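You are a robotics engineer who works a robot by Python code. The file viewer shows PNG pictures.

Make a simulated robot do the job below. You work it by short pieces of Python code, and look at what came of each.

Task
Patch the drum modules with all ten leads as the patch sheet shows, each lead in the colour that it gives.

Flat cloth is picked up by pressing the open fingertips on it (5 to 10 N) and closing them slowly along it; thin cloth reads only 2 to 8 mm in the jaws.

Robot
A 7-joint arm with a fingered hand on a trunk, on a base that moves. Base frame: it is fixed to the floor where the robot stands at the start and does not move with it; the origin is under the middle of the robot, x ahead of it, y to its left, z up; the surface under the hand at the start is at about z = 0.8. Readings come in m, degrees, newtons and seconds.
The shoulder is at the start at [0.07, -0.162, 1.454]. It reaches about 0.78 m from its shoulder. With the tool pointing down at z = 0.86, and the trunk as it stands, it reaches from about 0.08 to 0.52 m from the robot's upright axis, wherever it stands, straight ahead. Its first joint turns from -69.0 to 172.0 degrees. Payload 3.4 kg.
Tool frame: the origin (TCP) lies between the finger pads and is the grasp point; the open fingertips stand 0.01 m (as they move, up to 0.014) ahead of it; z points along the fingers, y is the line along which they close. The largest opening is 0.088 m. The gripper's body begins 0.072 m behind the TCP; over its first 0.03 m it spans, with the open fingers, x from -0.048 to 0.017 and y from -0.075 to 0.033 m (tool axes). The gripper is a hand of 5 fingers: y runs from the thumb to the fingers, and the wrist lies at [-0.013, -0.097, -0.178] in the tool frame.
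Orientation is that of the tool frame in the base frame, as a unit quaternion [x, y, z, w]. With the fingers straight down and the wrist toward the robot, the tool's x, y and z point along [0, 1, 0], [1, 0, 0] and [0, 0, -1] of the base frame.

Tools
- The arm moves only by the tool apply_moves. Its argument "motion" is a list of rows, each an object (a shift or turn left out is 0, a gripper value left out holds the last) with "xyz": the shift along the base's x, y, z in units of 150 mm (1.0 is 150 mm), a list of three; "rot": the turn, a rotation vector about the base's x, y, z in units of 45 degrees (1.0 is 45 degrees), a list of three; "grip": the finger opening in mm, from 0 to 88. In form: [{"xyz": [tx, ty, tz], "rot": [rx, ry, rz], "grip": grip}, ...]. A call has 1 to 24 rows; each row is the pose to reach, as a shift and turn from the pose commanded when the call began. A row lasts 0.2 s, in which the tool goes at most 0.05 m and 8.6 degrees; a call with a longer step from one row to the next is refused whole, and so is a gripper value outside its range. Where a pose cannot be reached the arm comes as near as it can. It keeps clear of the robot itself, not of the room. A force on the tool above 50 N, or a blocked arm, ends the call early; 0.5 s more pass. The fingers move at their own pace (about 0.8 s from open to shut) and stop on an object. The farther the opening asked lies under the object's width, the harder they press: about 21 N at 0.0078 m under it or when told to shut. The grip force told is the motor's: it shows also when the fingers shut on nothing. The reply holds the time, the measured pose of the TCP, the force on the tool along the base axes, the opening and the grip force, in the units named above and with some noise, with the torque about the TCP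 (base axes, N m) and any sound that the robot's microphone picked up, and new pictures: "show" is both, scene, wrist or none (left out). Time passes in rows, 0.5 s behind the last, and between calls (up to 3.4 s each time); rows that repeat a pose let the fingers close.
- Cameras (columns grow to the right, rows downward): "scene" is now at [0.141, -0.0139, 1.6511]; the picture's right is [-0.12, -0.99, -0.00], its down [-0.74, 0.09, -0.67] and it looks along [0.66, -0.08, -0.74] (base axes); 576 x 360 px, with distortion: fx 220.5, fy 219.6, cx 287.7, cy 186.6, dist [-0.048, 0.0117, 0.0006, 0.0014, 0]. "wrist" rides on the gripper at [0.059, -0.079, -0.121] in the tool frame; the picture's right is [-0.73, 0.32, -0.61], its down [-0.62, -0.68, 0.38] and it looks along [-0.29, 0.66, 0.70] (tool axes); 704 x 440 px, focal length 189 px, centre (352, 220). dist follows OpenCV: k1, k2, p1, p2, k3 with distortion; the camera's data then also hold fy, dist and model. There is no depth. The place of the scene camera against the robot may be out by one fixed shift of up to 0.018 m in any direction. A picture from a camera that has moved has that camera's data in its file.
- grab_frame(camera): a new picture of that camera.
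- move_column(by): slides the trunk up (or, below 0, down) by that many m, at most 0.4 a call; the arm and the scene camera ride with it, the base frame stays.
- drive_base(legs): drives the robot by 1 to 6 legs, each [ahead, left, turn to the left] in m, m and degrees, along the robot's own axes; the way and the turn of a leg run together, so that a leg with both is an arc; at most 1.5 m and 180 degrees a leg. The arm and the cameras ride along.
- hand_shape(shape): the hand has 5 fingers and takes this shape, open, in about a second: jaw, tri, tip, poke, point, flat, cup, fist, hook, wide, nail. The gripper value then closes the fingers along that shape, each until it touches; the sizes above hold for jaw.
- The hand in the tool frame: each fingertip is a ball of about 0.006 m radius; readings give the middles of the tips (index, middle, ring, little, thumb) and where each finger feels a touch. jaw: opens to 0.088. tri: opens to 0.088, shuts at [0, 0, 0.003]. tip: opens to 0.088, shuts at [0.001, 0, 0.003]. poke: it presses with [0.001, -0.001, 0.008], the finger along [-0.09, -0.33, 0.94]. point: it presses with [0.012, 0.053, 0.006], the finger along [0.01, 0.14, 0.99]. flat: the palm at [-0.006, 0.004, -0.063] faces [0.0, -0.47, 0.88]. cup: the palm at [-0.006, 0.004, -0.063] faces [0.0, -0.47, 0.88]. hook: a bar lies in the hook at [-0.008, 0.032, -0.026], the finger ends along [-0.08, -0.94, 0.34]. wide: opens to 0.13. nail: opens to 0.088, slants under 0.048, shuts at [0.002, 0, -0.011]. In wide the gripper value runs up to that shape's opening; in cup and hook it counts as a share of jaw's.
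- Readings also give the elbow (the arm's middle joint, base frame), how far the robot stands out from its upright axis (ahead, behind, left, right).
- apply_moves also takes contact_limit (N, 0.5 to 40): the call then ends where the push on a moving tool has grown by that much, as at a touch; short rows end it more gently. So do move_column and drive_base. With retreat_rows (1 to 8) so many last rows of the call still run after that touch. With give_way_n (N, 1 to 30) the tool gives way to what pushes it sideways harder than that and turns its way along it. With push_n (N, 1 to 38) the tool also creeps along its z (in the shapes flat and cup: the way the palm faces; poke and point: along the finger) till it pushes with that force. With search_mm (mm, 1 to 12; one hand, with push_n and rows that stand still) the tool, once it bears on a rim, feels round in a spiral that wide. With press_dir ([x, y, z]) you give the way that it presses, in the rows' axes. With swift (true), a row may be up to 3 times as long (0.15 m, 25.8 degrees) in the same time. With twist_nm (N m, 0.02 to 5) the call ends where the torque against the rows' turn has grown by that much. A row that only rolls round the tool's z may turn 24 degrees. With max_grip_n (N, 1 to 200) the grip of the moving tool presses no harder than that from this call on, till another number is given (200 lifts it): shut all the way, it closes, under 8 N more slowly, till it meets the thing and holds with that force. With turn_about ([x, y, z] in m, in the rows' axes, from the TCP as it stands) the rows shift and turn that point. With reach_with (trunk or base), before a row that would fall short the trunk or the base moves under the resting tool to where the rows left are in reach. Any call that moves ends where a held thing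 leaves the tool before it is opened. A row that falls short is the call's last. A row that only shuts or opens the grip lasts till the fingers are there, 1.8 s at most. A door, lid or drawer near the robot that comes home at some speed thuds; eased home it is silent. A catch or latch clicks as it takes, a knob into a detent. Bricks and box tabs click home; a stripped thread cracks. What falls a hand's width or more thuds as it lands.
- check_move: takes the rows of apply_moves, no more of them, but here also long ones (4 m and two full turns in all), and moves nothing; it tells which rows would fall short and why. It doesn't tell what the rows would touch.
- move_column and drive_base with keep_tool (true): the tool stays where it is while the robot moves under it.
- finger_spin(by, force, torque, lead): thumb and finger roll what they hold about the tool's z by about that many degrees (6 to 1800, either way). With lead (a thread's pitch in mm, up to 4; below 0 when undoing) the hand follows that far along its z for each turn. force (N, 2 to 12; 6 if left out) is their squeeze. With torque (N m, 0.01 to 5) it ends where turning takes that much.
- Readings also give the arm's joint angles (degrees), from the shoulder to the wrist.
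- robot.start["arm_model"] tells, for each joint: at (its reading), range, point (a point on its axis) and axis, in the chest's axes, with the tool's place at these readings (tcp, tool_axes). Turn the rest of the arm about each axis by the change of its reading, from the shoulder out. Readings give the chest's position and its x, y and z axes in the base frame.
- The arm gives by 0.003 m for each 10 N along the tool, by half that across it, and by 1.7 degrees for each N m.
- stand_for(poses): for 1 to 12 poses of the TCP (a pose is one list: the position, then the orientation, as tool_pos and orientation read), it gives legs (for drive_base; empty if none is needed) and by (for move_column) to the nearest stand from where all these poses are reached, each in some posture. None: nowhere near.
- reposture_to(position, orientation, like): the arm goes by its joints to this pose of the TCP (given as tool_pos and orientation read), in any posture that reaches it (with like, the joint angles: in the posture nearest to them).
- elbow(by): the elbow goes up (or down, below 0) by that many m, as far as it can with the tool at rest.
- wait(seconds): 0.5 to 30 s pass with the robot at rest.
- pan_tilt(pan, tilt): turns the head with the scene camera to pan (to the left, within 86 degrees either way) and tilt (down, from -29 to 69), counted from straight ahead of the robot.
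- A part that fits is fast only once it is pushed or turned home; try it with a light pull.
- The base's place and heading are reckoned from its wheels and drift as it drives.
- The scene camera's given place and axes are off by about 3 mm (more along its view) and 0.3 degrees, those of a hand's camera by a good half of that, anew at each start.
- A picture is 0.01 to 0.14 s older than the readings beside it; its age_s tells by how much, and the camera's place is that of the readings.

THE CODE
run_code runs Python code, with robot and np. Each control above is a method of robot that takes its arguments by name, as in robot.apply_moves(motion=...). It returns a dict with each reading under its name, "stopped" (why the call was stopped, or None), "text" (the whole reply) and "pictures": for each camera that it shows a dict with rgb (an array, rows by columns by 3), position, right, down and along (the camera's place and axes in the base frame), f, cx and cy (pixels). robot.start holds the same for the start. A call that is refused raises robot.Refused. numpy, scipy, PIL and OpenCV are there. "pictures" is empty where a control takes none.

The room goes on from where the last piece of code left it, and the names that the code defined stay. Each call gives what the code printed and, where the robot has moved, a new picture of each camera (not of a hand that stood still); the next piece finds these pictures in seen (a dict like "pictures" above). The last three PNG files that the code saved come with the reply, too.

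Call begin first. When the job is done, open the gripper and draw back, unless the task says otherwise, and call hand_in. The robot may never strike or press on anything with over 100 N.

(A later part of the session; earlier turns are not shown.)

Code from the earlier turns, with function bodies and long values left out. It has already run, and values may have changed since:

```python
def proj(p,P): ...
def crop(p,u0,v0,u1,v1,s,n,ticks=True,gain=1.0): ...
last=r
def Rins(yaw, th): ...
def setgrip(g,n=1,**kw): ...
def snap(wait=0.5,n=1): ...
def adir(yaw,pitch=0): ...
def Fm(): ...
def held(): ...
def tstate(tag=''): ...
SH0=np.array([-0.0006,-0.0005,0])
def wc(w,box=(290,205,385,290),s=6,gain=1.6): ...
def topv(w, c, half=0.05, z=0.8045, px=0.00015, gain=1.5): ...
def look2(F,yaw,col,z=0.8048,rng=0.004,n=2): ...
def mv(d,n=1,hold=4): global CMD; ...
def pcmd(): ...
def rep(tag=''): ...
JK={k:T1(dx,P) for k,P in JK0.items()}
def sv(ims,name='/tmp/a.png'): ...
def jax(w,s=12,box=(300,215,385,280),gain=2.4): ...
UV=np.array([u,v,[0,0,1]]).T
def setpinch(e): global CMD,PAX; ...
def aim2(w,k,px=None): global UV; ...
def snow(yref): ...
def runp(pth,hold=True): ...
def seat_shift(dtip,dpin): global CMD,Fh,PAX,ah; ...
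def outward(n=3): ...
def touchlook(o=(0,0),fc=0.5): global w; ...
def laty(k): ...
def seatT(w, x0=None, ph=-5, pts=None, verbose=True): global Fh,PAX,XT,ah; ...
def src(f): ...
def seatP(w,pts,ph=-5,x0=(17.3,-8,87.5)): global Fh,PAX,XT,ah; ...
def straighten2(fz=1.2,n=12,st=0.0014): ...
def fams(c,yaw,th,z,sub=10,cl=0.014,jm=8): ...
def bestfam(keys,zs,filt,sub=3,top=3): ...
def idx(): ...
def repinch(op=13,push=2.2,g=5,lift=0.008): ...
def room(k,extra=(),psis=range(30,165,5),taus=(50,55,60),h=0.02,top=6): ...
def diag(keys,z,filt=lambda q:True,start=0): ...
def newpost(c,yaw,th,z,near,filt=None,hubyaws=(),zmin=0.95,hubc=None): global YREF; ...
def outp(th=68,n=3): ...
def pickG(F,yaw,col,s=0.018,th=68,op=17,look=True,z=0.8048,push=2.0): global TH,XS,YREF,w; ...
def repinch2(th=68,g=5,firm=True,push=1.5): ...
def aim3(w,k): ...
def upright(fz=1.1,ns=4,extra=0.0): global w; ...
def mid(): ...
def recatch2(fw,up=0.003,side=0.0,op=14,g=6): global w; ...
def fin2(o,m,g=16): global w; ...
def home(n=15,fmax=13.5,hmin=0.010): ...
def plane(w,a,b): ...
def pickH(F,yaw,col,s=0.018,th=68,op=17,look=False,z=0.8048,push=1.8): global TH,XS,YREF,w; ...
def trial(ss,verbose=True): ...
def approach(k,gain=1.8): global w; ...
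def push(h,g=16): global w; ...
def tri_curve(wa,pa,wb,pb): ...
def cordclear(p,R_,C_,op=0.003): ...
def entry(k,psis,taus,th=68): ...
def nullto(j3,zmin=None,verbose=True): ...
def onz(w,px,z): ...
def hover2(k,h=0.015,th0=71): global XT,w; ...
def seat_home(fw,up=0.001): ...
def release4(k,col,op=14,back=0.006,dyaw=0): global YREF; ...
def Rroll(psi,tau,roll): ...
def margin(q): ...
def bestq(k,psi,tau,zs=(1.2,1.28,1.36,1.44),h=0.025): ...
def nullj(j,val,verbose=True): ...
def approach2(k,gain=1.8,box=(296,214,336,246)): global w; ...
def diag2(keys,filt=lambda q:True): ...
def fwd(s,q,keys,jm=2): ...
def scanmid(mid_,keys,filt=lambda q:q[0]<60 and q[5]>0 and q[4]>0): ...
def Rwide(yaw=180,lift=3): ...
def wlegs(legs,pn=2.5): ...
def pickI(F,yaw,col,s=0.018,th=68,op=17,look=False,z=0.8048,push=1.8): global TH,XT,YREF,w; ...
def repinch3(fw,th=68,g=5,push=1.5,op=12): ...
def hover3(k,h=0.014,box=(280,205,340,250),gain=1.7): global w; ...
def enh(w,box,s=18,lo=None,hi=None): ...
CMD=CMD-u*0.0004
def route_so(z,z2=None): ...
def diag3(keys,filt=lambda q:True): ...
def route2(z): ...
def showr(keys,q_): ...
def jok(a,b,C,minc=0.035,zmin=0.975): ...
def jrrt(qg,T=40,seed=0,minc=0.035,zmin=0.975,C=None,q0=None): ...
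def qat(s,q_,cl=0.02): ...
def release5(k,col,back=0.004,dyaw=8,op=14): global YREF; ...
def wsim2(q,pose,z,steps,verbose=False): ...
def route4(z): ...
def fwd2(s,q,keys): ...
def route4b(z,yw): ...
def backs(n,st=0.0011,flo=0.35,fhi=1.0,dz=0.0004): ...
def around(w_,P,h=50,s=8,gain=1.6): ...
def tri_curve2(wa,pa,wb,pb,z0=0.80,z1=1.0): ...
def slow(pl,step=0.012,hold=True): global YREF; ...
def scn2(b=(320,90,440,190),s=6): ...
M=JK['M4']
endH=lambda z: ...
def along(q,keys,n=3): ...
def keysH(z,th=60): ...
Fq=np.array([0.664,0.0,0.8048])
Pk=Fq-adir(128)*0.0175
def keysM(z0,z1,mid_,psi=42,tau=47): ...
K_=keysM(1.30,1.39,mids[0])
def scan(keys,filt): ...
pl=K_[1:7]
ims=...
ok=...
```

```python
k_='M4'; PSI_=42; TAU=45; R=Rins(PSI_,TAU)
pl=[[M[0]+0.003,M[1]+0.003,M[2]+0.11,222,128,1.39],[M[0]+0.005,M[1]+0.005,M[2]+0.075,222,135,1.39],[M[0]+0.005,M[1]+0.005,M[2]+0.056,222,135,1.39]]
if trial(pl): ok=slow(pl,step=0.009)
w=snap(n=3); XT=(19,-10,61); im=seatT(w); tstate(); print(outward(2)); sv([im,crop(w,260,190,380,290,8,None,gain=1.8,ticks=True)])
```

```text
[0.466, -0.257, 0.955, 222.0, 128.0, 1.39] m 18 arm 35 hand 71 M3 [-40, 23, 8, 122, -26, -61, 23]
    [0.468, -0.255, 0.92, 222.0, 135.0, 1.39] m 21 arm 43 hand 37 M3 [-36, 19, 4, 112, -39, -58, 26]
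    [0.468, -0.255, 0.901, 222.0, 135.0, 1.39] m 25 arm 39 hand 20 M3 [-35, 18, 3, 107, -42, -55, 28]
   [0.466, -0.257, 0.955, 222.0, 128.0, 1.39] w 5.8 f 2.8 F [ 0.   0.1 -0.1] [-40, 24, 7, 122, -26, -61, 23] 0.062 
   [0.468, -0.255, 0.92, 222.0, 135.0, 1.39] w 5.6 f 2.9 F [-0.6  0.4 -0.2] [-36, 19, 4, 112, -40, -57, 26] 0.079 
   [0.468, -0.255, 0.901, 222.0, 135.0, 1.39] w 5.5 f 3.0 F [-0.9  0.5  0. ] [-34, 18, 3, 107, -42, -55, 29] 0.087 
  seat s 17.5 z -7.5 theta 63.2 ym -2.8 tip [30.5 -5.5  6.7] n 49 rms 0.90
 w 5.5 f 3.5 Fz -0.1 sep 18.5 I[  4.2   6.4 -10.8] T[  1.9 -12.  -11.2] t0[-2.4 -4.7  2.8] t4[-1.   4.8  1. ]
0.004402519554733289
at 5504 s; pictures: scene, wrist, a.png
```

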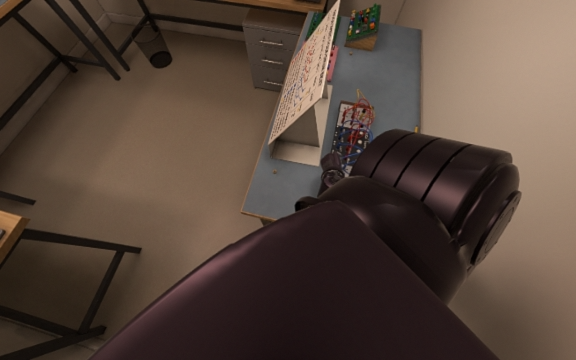

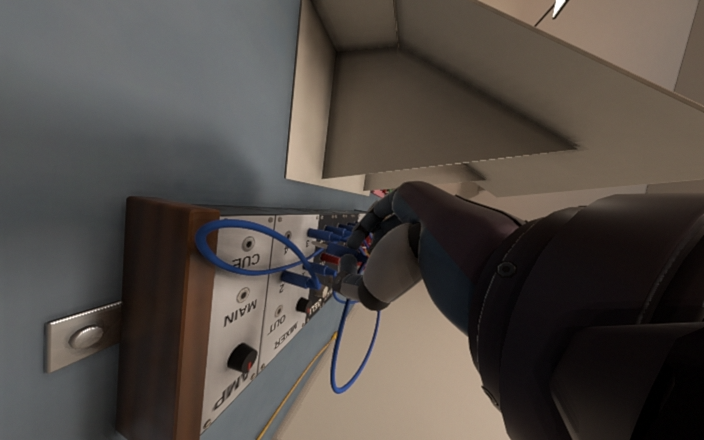

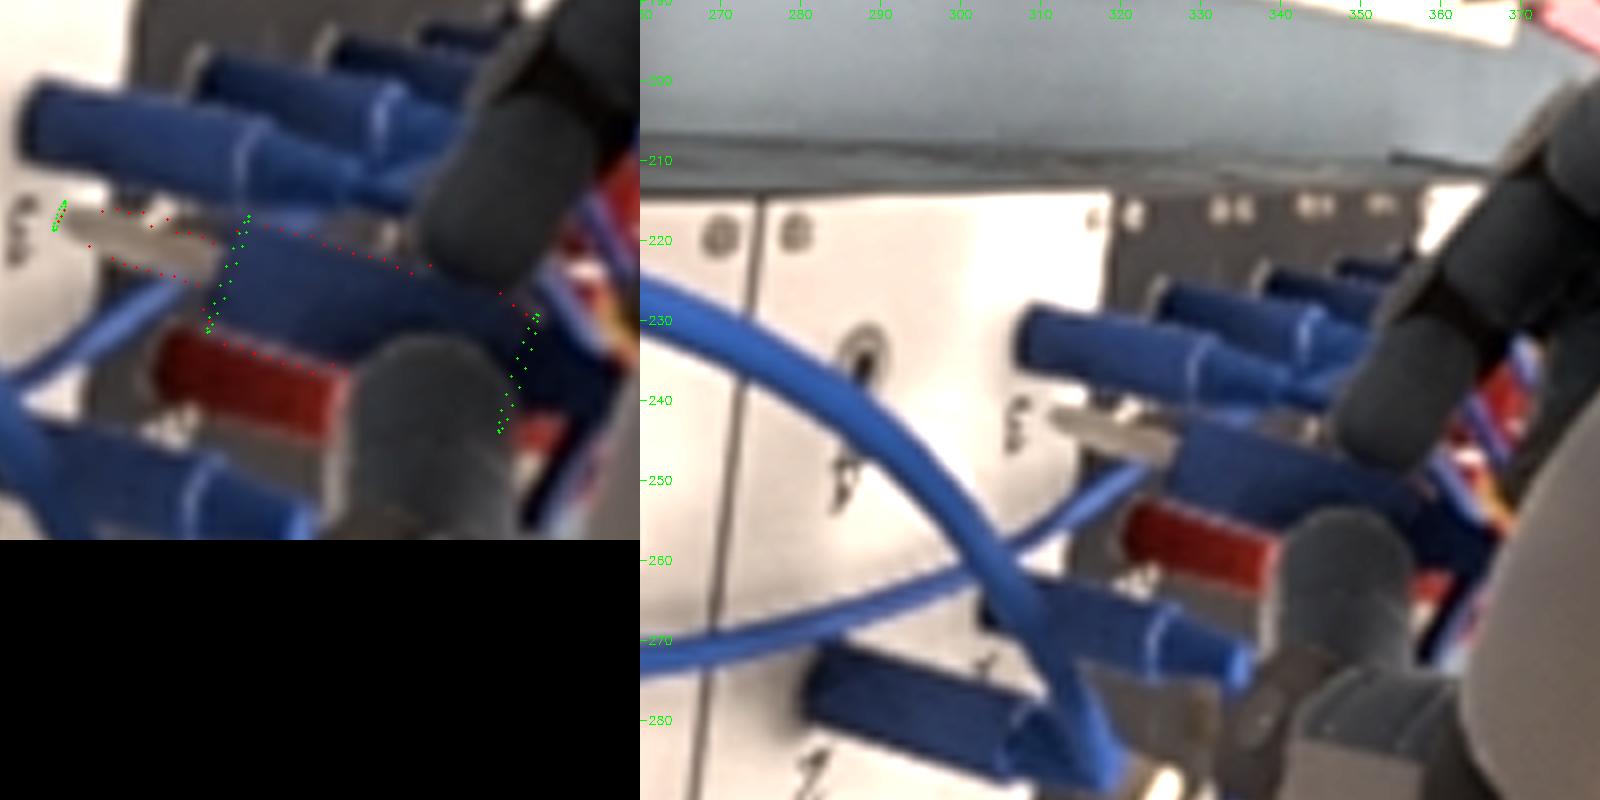

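```python
print('model',proj(w,JK['M4']+SH0)[0]); hover3(k_,0.010,box=(285,215,345,260))
```

```text
model [288.916  234.9238]
None
 w 5.3 f 2.9 Fz -0.1 sep 17.7 I[  3.    5.7 -11.2] T[  1.9 -12.  -11.2] t0[-1.5 -4.   3.3] t4[0.2 4.6 1. ]
  seat s 19.4 z -12.3 theta 60.2 ym -3.1 tip [31.4 -6.1  4.2] n 47 rms 0.83
0.0035228795101765863 [-33.1, 17.5, 2.4, 103.5, -44.8, -53.4, 30.8] [ 0.06  0.1  -0.28] 0.09410000000000002
(array([297.8715, 239.3204]), 0.41427325434770873)
  J shift [0. 0. 0.] tip [-1.5  1.7 12.7] axis [-0.26  0.07 -0.96]
at 5507 s; pictures: scene, wrist, a.png
```

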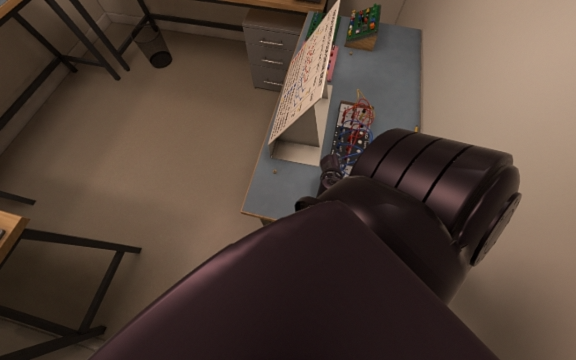

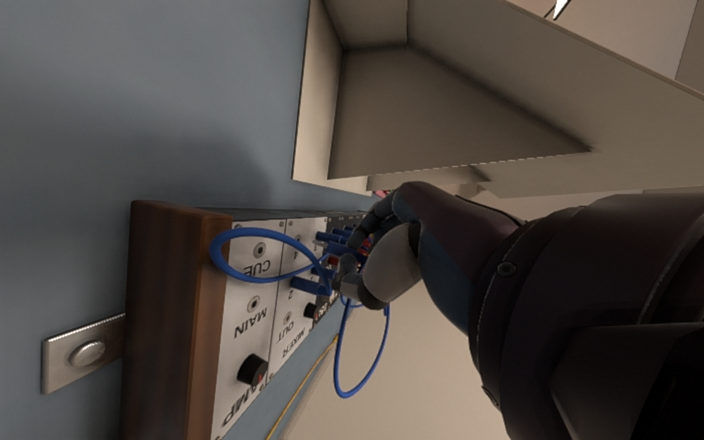

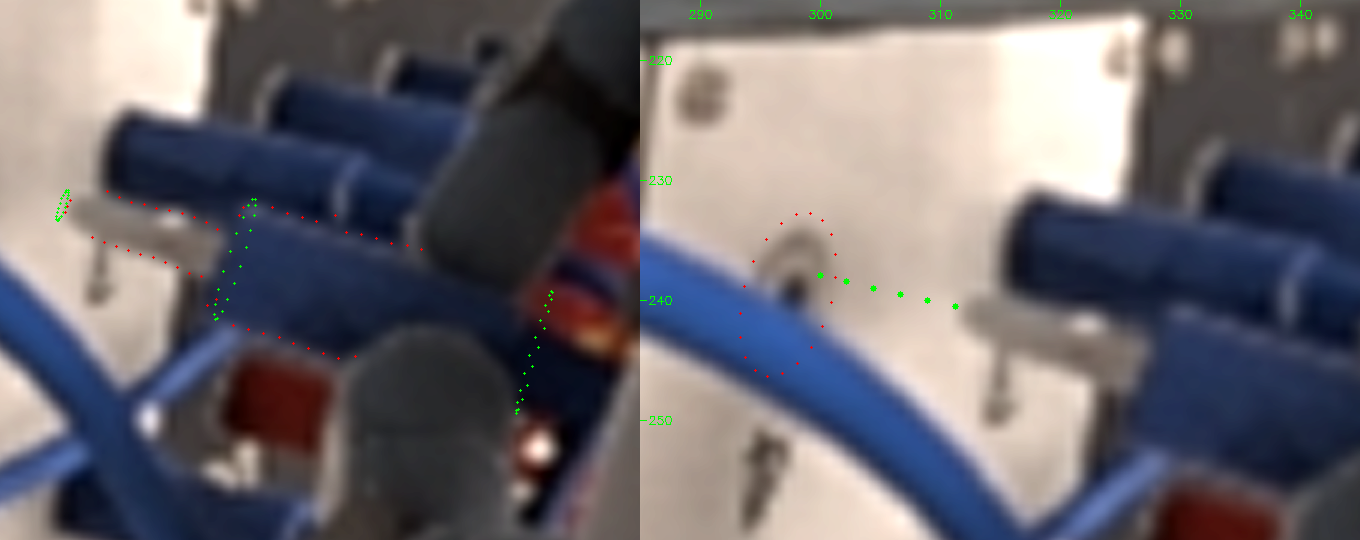

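```python
PSI_=50; TAU=46; R=Rins(PSI_,TAU); YREF=230
XT=np.array([18.5,-9.5,61.]); hover3(k_,0.009,box=(285,215,345,260))
```

```text
None
 w 5.3 f 2.5 Fz -0.3 sep 17.7 I[  3.    5.7 -11.2] T[  1.9 -12.  -11.2] t0[-1.  -3.9  3.4] t4[-0.1  4.8  1.6]
  seat s 20.0 z -13.5 theta 55.7 ym -3.1 tip [30.5 -6.1  5.5] n 43 rms 1.01
0.004098724104045442 [-35.5, 20.7, 1.4, 102.4, -45.7, -46.6, 31.5] [ 0.18 -0.09 -0.24] 0.07540000000000008
(array([301.8593, 239.4678]), 0.816809092019426)
  J shift [-0.4 -0.1 -0.7] tip [ 2.1 -0.   7.3] axis [-0.19  0.02 -0.98]
at 5509 s; pictures: scene, wrist, a.png
```

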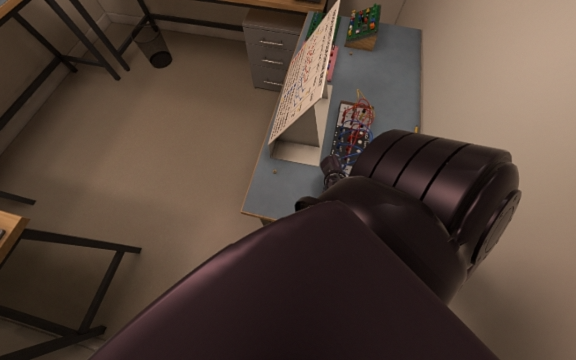

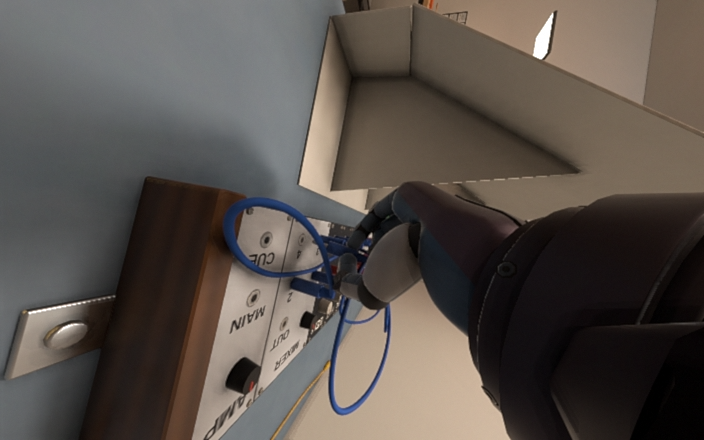

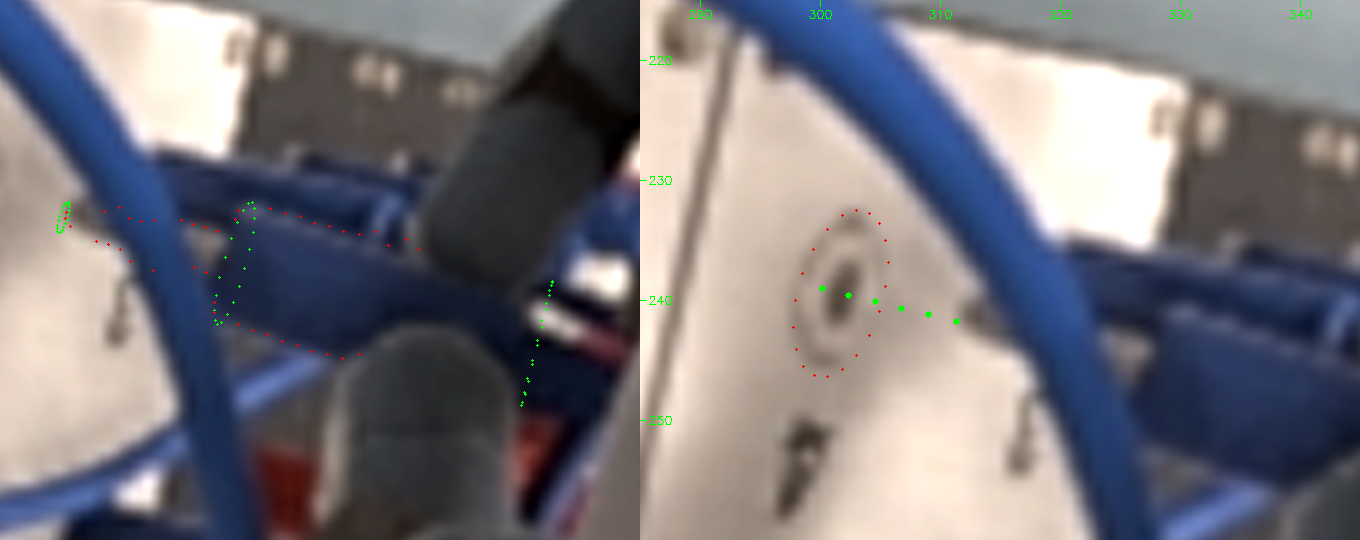

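```python
im=seatP(w,((311.7,240.9),(328.3,246.4)),x0=(18.5,-9.5,61)); aim2(w,k_,(301.9,239.5))
z,_=touchlook((0,0),fc=0.5); tstate(); print(outward(2)); sv([im,enh(w,(296,226,336,256),20,30,170)])
```

```text
seat [ 18.6 -10.6  62. ] res [-0.2 -0.   0.2  0. ] ym -3.1
  J shift [-0.4 -0.1 -0.7] tip [1.3 0.7 7.4] axis [-0.28  0.08 -0.96]
   (0, 0) z 1.1 F [ 0.3 -0.   1.8] w 5.3 read [-0.3 -0.8  3.3]
 w 5.3 f 2.9 Fz 1.1 sep 16.3 I[  3.    5.7 -11.2] T[  2.3 -10.6 -11.6] t0[-1.4 -3.2  1.6] t4[-1.1  4.1  1.1]
0.0041413577240920615
at 5514 s; pictures: scene, wrist, a.png
```

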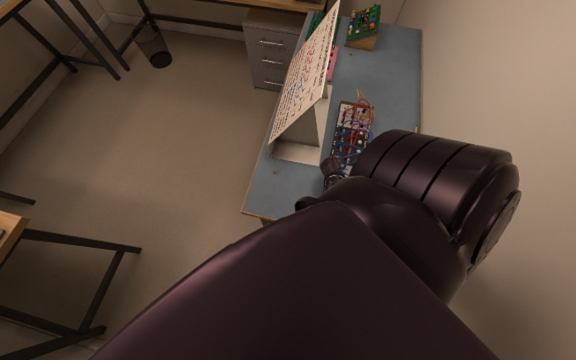

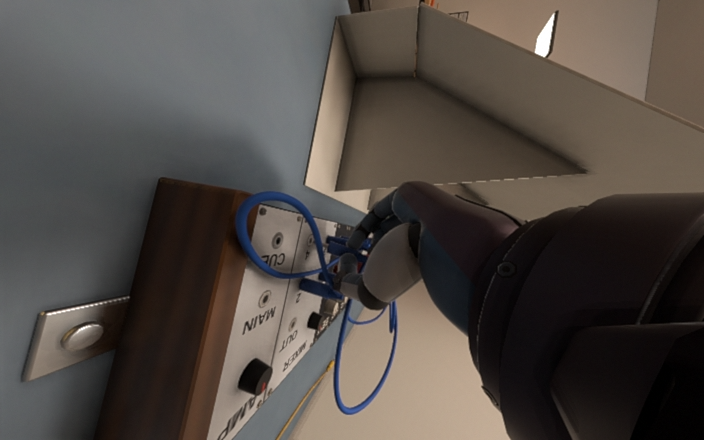

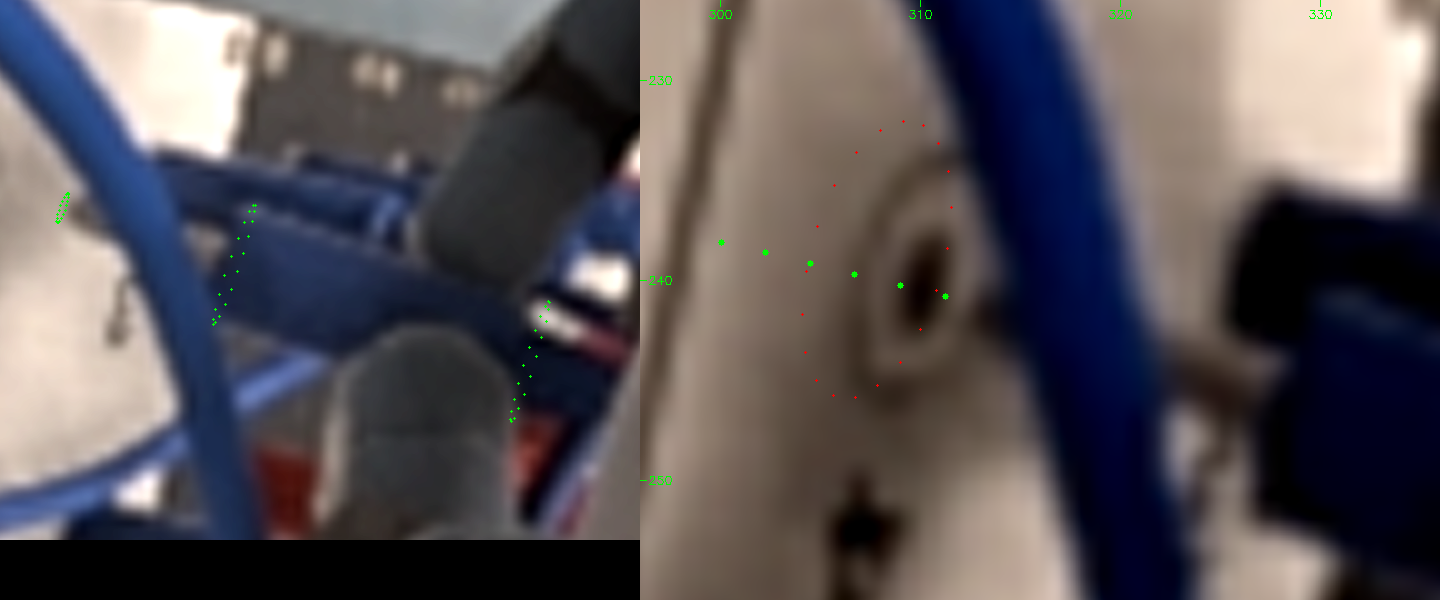

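```python
seat_shift(0.0046,0.0); print(np.round(CMD@UV*1000,1))
mv([0,0,0.0035-CMD[2]],hold=1)
z,_=touchlook((0,0.3),fc=0.5); tstate(); print(outward(2)); sv([enh(w,(296,226,336,256),20,30,170)])
```

```text
tip moved [ 4.1  0.  -2. ] axis [-0.15  0.08 -0.99]
[ 4.1  0.  -1.8]
   (0, 0.3) z -3.0 F [ 0.6 -0.3  1.7] w 5.3 read [ 0.3 -0.1 -2.2]
 w 5.3 f 3.0 Fz 1.8 sep 16.3 I[  3.    5.7 -11.2] T[  2.3 -10.6 -11.6] t0[-0.8 -4.1  1.9] t4[-1.6  3.8  1.9]
0.0048506632376624885
at 5529 s; pictures: scene, wrist, a.png
```

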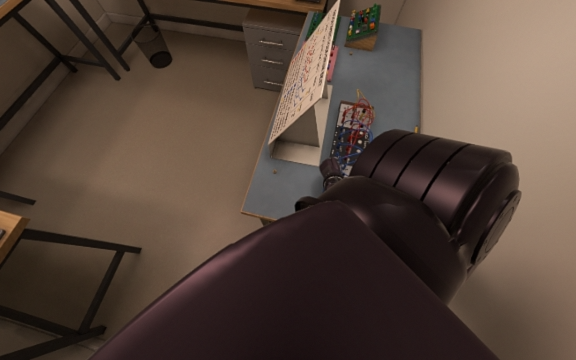

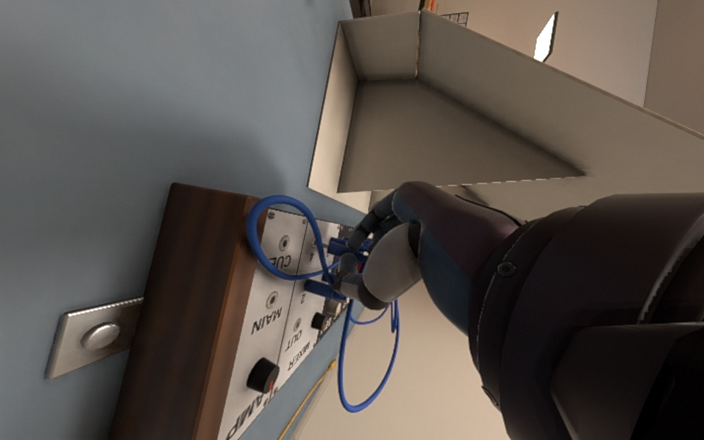

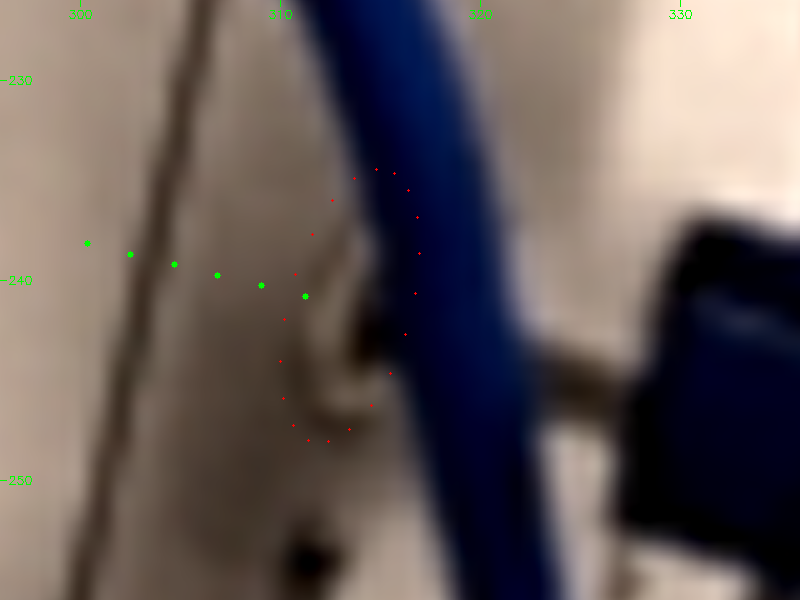

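```python
ok=upright(fz=1.0,ns=3); print(ok); tstate()
```

```text
pinch [ 4.9 -2.3 29.5]
  str pinch cmd 3.6 -1.7 h 29.5 read 3.1 -2.3 31.6 | F 0.2 0.1 1.6 w 5.3 g 3 
  str pinch cmd 2.4 -1.1 h 29.5 read 2.1 -2.2 32.0 | F 0.4 0.0 1.0 w 5.3 g 3 
  str pinch cmd 1.1 -0.5 h 29.5 read 0.2 -1.1 31.5 | F 0.6 -0.0 1.1 w 5.3 g 3 
  str pinch cmd 0.0 0.0 h 29.5 read 0.3 -0.6 31.8 | F 0.4 -0.0 1.3 w 5.3 g 2 
  sink pinch cmd 0.0 0.0 h 28.6 read -0.0 -0.8 31.5 | F 0.5 -0.0 1.8 w 5.3 g 3 
  sink pinch cmd 0.0 0.0 h 27.7 read -0.1 -1.5 30.4 | F 0.3 0.1 2.2 w 4.2 g 4 
  outward 0.006787901553905329 mid [ 0.3 -0.1 30.5]
True
 w 3.8 f 4.6 Fz 2.9 sep 17.2 I[  3.3   6.5 -10.2] T[  2.3 -10.6 -11.6] t0[-1.2 -3.4  3.5] t4[-2.2  3.4  3.4]
at 5535 s; pictures: scene, wrist, a.png
```

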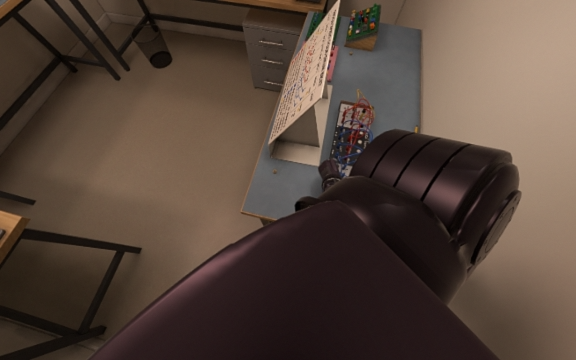

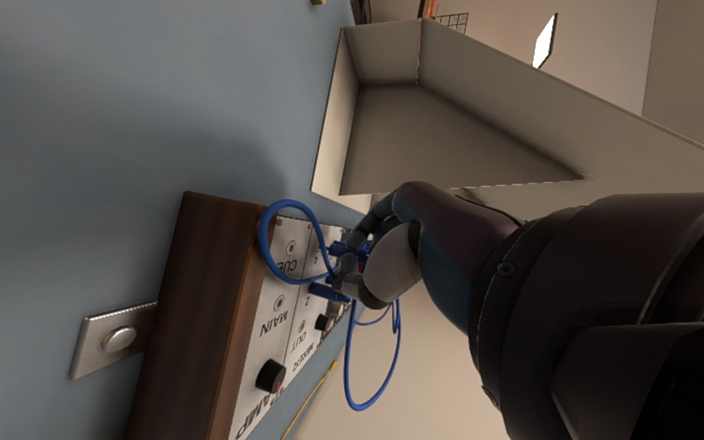

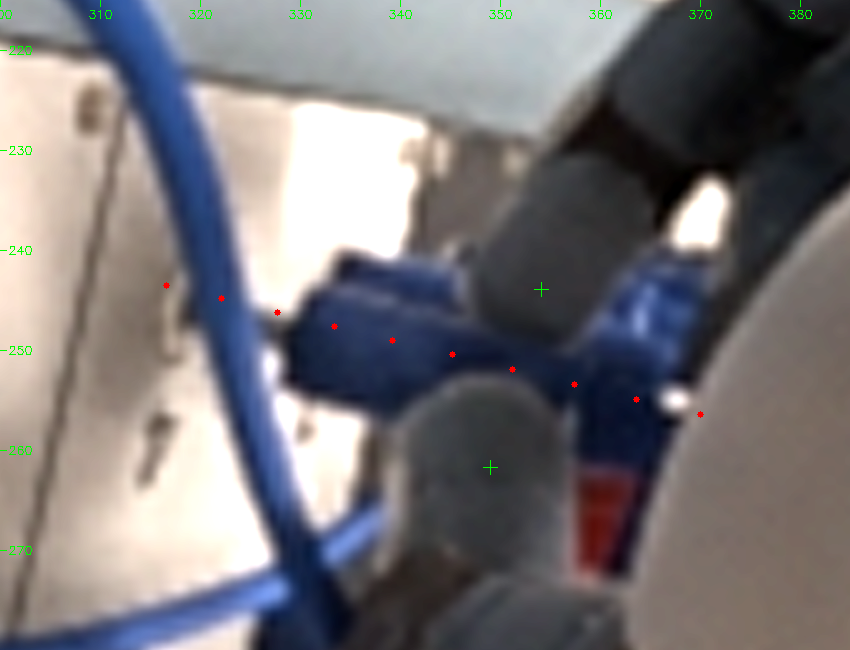

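```python
def easeback(nb=3,ns=3):
    global w
    mv([0,0,0.0008],hold=3); rep('ease')
    for i in range(nb):
        mv(np.r_[-adir(PSI_)[:2]*0.0011,0],hold=3); rep('back')
        if not held(): break
    if held():
        for i in range(ns):
            mv(np.r_[laty(0.0004)[:2],-0.0008],hold=3); rep('sink')
            if Fm()[2]>2.2 or last['grip_width']<0.0032: break
    w=snap(n=2,wait=0); tstate(); print(outward(2),np.round(mid()*1000,1)); sv([jax(w,s=10,gain=2.0)])
easeback()
```

```text
ease pinch cmd 0.0 0.0 h 28.5 read -0.2 -1.5 30.5 | F 0.2 0.3 1.2 w 3.9 g 3 
  back pinch cmd -0.9 0.6 h 28.5 read -0.2 -1.4 30.5 | F -0.3 0.5 0.6 w 3.9 g 2 
  back pinch cmd -1.8 1.2 h 28.5 read -2.7 -0.2 29.2 | F 0.2 0.3 -0.5 w 3.9 g 2 
  back pinch cmd -2.8 1.8 h 28.5 read -2.3 -0.5 30.3 | F 0.6 0.4 0.4 w 3.9 g 3 
  sink pinch cmd -2.6 2.0 h 27.7 read -3.2 1.4 29.0 | F 0.7 -0.1 2.0 w 4.1 g 2 
  sink pinch cmd -2.6 2.0 h 26.9 read -2.2 1.3 28.6 | F -0.1 0.4 2.9 w 3.3 g 5 
 w 3.3 f 4.6 Fz 2.9 sep 18.6 I[  2.8   6.8 -10.5] T[  0.8 -11.6 -12.3] t0[-1.2 -3.7  4.5] t4[-1.3  4.6  3.6]
0.0067854348835958925 [-2.6  0.6 29.7]
at 5541 s; pictures: scene, wrist, a.png
```

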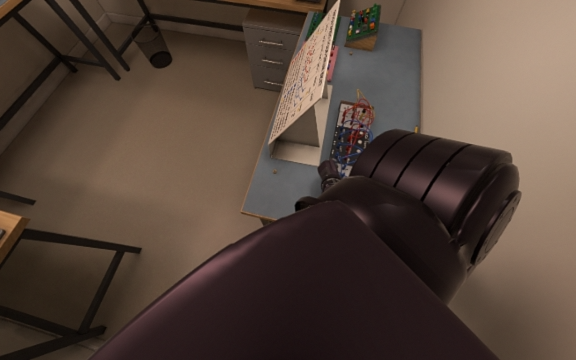

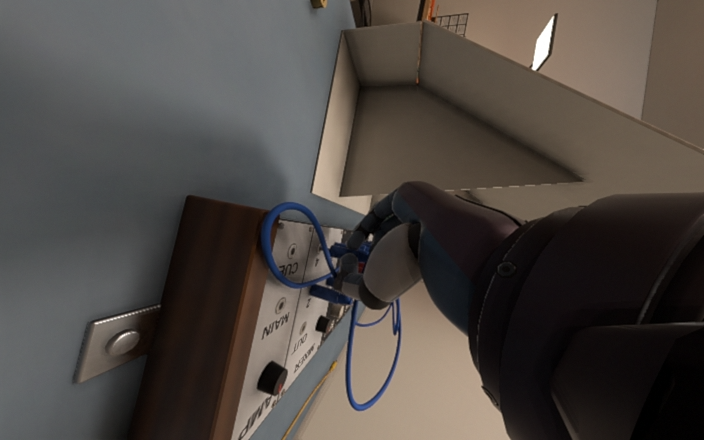

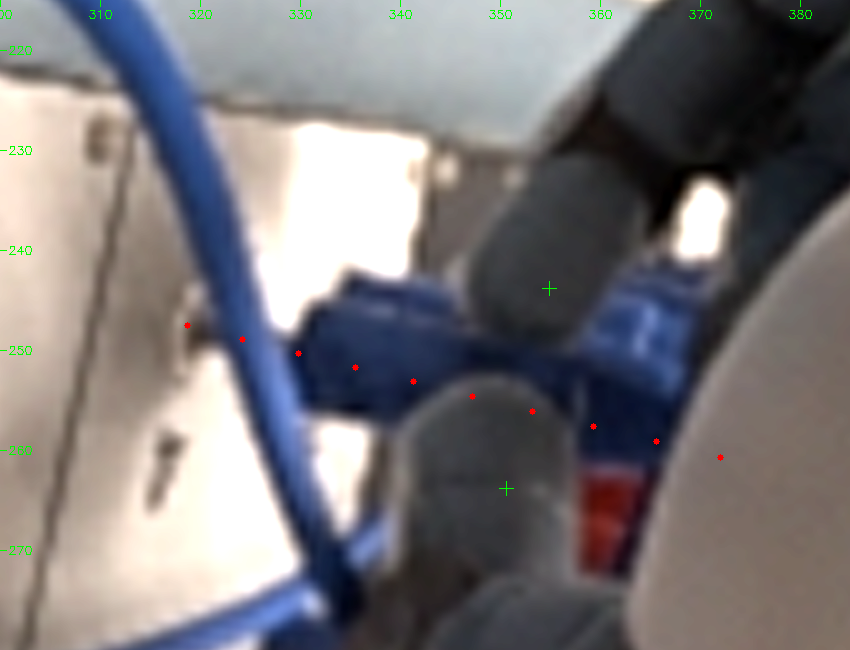

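```python
o_,m_=recatch2(0.0062,up=0.0)
```

```text
shut w 4.4 f 5.7 Fz 0.4 sep 18.4 I[  2.6   5.9 -10.2] T[  1.8 -12.4 -11.8] t0[ 0.1 -4.3 -0.8] t4[-0.3  4.8  1.2]
  room (0.0109, 'M2') outward 0.9 mid(fw,left,h) [ 3.9 -1.3 27.7] F [-0.3 -0.1  0.9]
at 5547 s; pictures: scene, wrist, a.png
```

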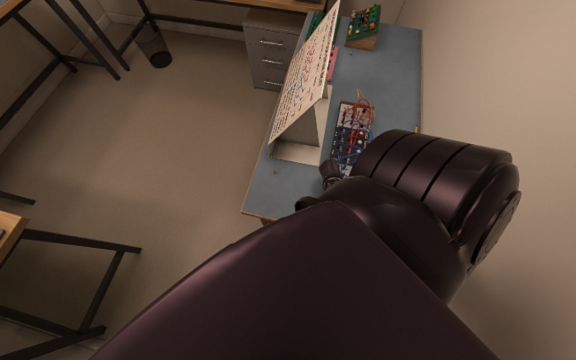

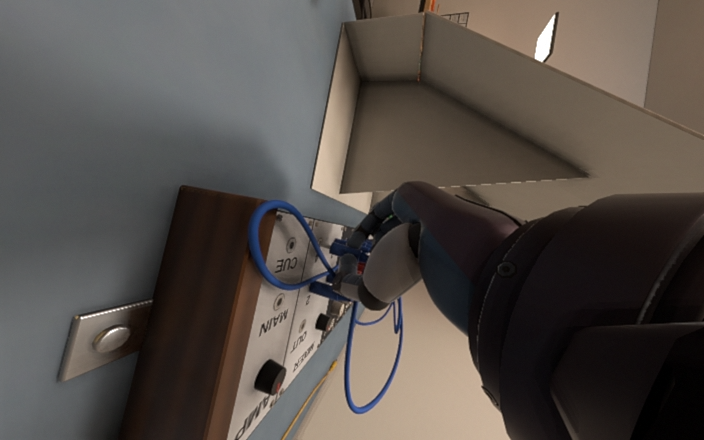

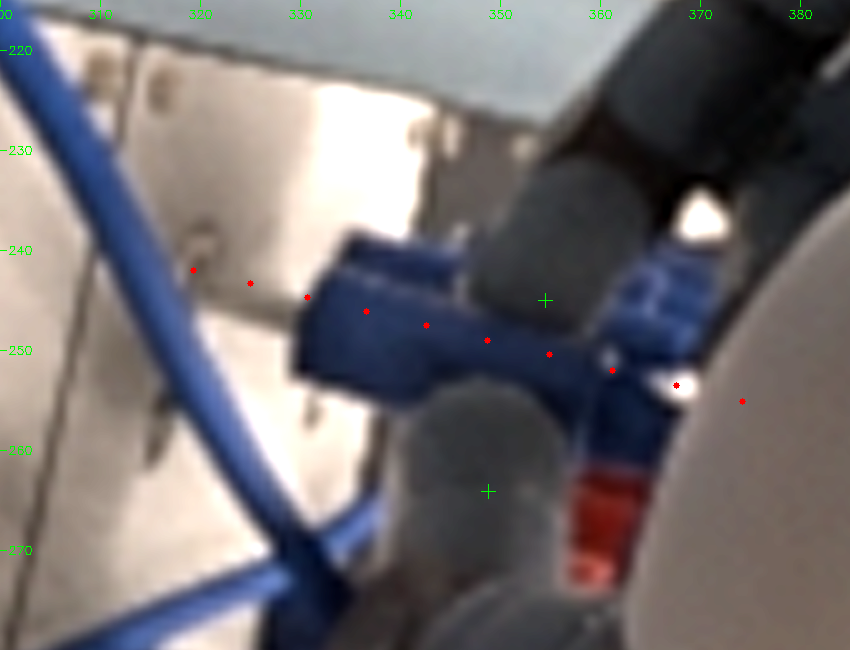

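```python
def upsink(fw,left,h,fm=3.0,ns=6):
    global w
    setpinch(adir(PSI_)*fw+adir(PSI_+90)*left+[0,0,h]); ok=straighten2(fz=1.2)
    if ok:
        for i in range(ns):
            mv(np.r_[laty(0.0004)[:2],-0.0009],hold=3); rep('sink')
            if Fm()[2]>fm or last['grip_width']<0.003: break
    w=snap(n=2,wait=0); tstate(); o=outward(3); m=mid(); print(o,np.round(m*1000,1)); sv([jax(w,s=10,gain=2.0)]); return o,m
o_,m_=upsink(0.0040,-0.0011,m_[2])
```

```text
str pinch cmd 1.8 -2.1 h 27.7 read 1.4 -1.6 28.0 | F 0.3 0.1 1.1 w 4.3 g 6 
  str pinch cmd 0.9 -1.0 h 27.7 read 1.1 -0.1 29.5 | F 0.1 -0.4 0.4 w 4.2 g 6 
  str pinch cmd 0.0 0.0 h 27.2 read 0.2 0.1 27.2 | F 0.1 -0.0 1.1 w 4.2 g 6 
  sink pinch cmd 0.0 0.0 h 26.3 read -0.3 0.3 27.7 | F 0.8 0.1 2.4 w 4.3 g 6 
  sink pinch cmd 0.0 0.0 h 25.4 read -0.3 0.3 27.2 | F 0.7 0.4 2.7 w 4.3 g 6 
  sink pinch cmd 0.2 0.2 h 24.5 read 0.2 0.2 26.4 | F 0.6 0.1 3.3 w 4.5 g 6 
 w 4.5 f 5.9 Fz 3.3 sep 16.7 I[  2.6   5.9 -10.2] T[  1.4 -10.7 -12. ] t0[ 0.5 -4.3  0.5] t4[-0.6  3.4  0.9]
0.0016136907210965402 [ 0.   1.2 26.6]
at 5553 s; pictures: scene, wrist, a.png
```

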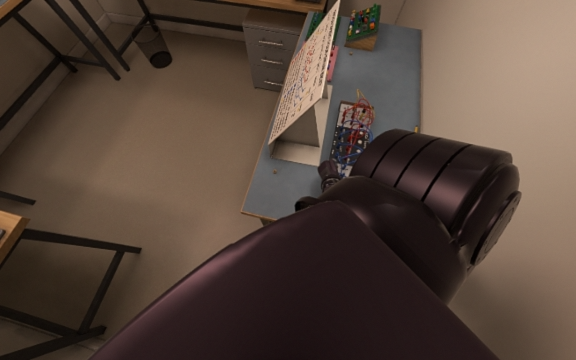

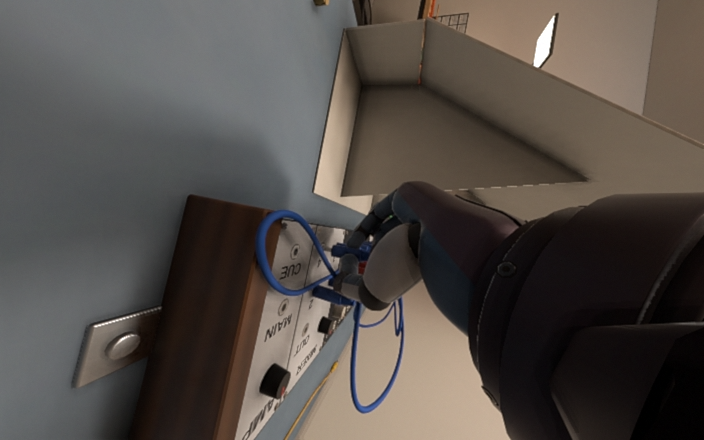

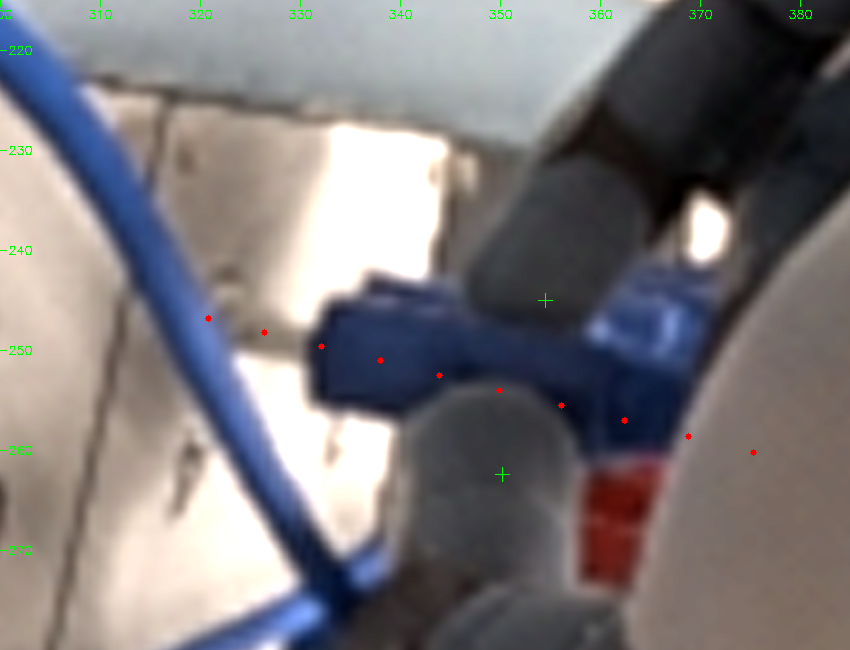

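```python
mv([0,0,0.001],hold=1); ok=push(pcmd()[2])
```

```text
w 2.4 f 16.0 Fz 2.0 sep 17.1 I[  2.6   5.9 -10.2] T[  1.2 -11.  -12.1] t0[ 0.5 -3.   2.9] t4[0.9 3.6 4.4]
   pinch cmd 0.0 0.0 h 24.0 read 0.3 1.0 25.2 | F 0.3 0.6 2.5 w 2.3 g 16 
   pinch cmd 0.2 0.2 h 22.5 read 0.6 1.4 24.2 | F -0.0 -0.2 2.5 w 2.3 g 16 
   pinch cmd 0.1 0.1 h 21.0 read 0.3 1.3 23.8 | F -0.2 -0.8 5.4 w 2.3 g 16 
   pinch cmd -0.0 -0.1 h 20.0 read -0.1 1.9 24.3 | F -0.6 -1.0 7.7 w 2.4 g 16 
   pinch cmd -0.3 -0.5 h 19.0 read -0.0 1.7 23.9 | F -0.5 0.1 8.2 w 2.4 g 16 
   pinch cmd -0.3 -0.5 h 18.0 read -0.6 1.5 22.1 | F -0.7 -0.7 9.9 w 2.5 g 16 
   pinch cmd -0.5 -0.8 h 17.0 read -0.9 1.9 22.4 | F -0.8 0.4 10.3 w 2.4 g 16 
   pinch cmd -0.8 -0.6 h 16.0 read -1.9 1.0 19.5 | F -0.5 -0.3 10.5 w 2.7 g 16 
   pinch cmd -0.8 -0.6 h 15.0 read -1.9 1.0 19.5 | F -0.3 -0.4 10.2 w 2.7 g 16 
   pinch cmd -0.8 -0.6 h 14.0 read -0.8 2.2 19.7 | F -0.5 -1.1 12.4 w 2.8 g 16 
   pinch cmd -1.1 -1.0 h 13.0 read -2.3 1.3 18.5 | F -0.7 -0.3 12.9 w 3.3 g 16 
   pinch cmd -1.0 -1.0 h 12.0 read -2.3 1.3 18.5 | F -0.3 -0.4 12.6 w 3.3 g 16 
   pinch cmd -1.1 -1.0 h 11.0 read -0.8 1.3 17.7 | F -0.3 -0.9 13.5 w 3.5 g 16 
   pinch cmd -1.2 -1.4 h 10.0 read -1.6 0.6 15.2 | F -0.4 0.0 12.9 w 3.4 g 16 
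   pinch cmd -1.1 -1.4 h 9.0 read -1.3 1.1 14.1 | F -0.2 0.9 9.0 w 3.5 g 16 ['heard: snap']
 w 3.5 f 16.2 Fz 9.0 sep 16.1 I[  2.6   5.9 -10.2] T[ -1.5  -9.4 -13.3] t0[-0.7 -2.9  3.7] t4[-0.1  2.9  2.4]
True
at 5569 s; pictures: scene, wrist, a.png
```

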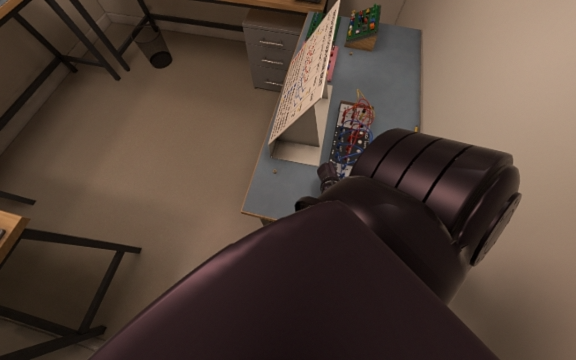

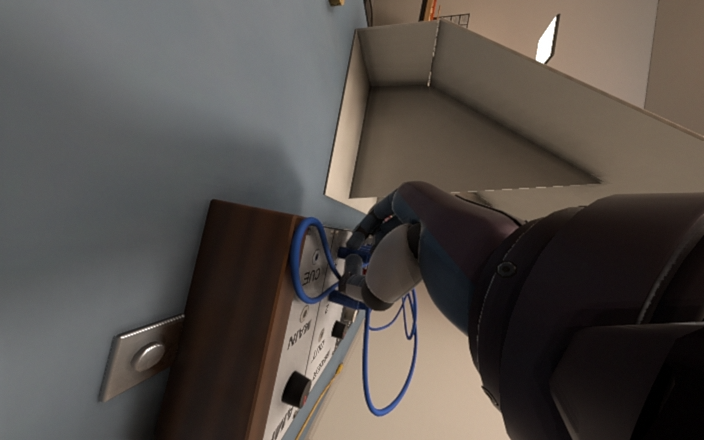

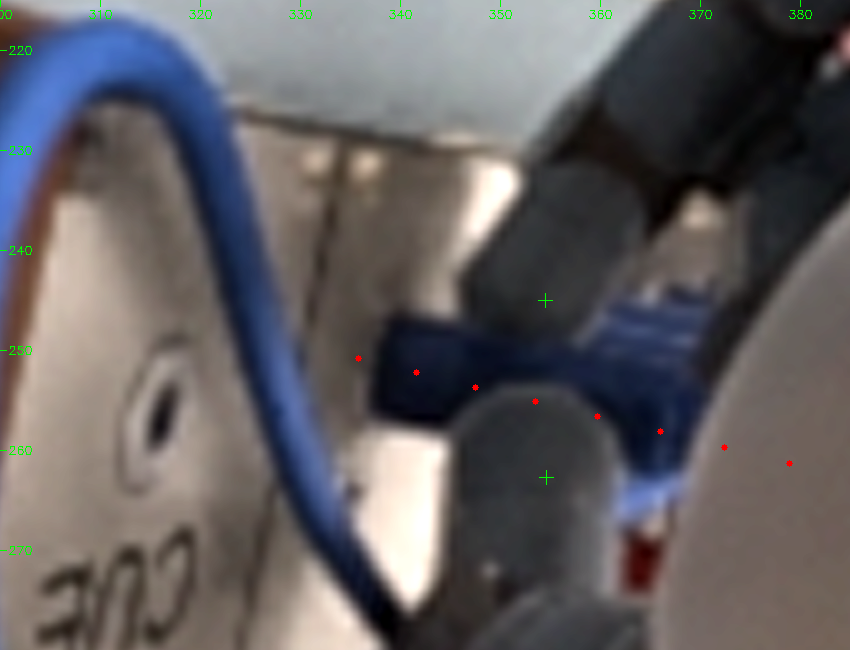

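```python
ok=release4('M4','b',dyaw=6); print(ok,snow(YREF)); wA=snap(n=3); sv([topv(wA,(0.50,-0.26),half=0.11,z=0.8453,px=0.00024,gain=1.5)])
```

```text
[0.458, -0.265, 0.87, 231.121, 135.908, 1.391] m 31 arm 39 hand 10 case [-35, 19, 0, 100, -50, -45, 34]
    [0.454, -0.269, 0.888, 233.521, 132.908, 1.391] m 28 arm 47 hand 23 M2 [-38, 22, 0, 106, -43, -45, 31]
    [0.454, -0.269, 0.948, 235.921, 117.908, 1.391] m 18 arm 18 hand 30 M2 [-48, 37, 6, 122, -14, -47, 29]
  released [-0.4  0.6 -0.6] [-48.1, 36.4, 6.2, 122.0, -14.7, -46.6, 28.6]
True [  0.4541  -0.2688   0.9472 235.8389 117.9053   1.3926]
at 5578 s; pictures: scene, wrist, a.png
```

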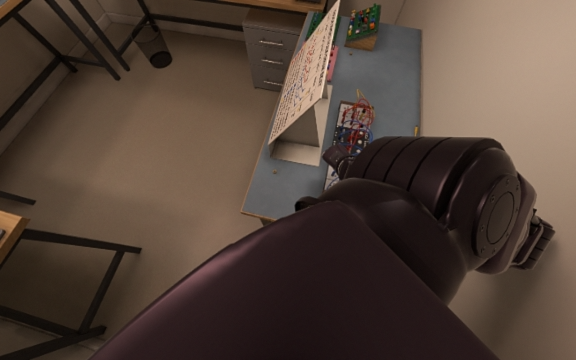

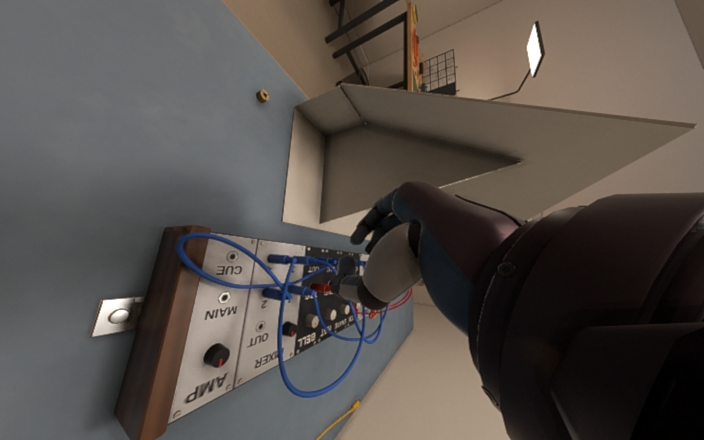

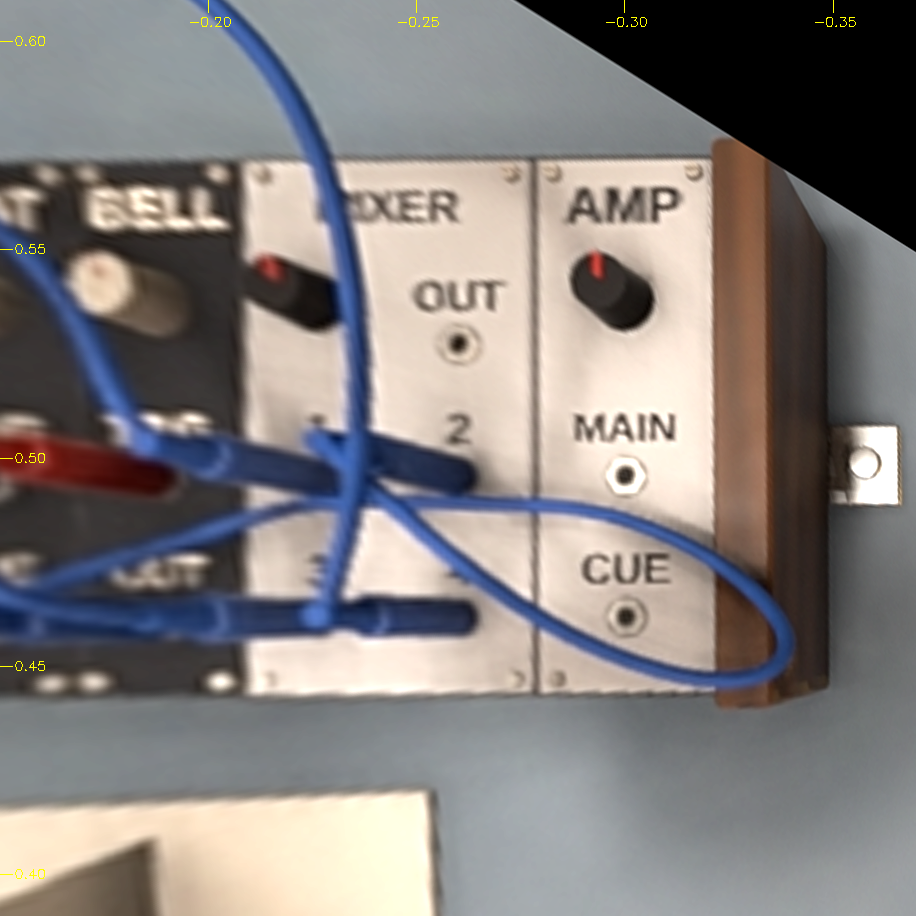

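```python
s=snow(YREF)
pl=[[0.46,-0.268,0.975,236,112,1.393],[0.46,-0.268,0.975,236,112,1.44],[0.50,-0.22,1.0,225,95,1.44],[0.54,-0.18,1.0,205,85,1.44]]
if trial(pl):
    runp([np.array(x,float) for x in pl],hold=False); wB=snap(n=3)
    sv([around(wA,(0.52,-0.22,0.89),h=90,s=5),around(wB,(0.52,-0.22,0.89),h=90,s=5)])
```

```text
[0.46, -0.268, 0.975, 236.0, 112.0, 1.393] m 12 arm 1 hand 70 M4 [-54, 42, 13, 126, -3, -45, 30]
    [0.46, -0.268, 0.975, 236.0, 112.0, 1.44] m 15 arm 9 hand 88 M4 [-48, 38, 7, 116, -8, -39, 29]
    [0.5, -0.22, 1.0, 225.0, 95.0, 1.44] m 7 arm -2 hand 93 M4 [-59, 51, 19, 109, 21, -25, 37]
    [0.54, -0.18, 1.0, 205.0, 85.0, 1.44] m 6 arm -4 hand 104 sheet [-59, 50, 25, 100, 37, -22, 40]
at 5578 s; pictures: none, as the robot has not moved
```

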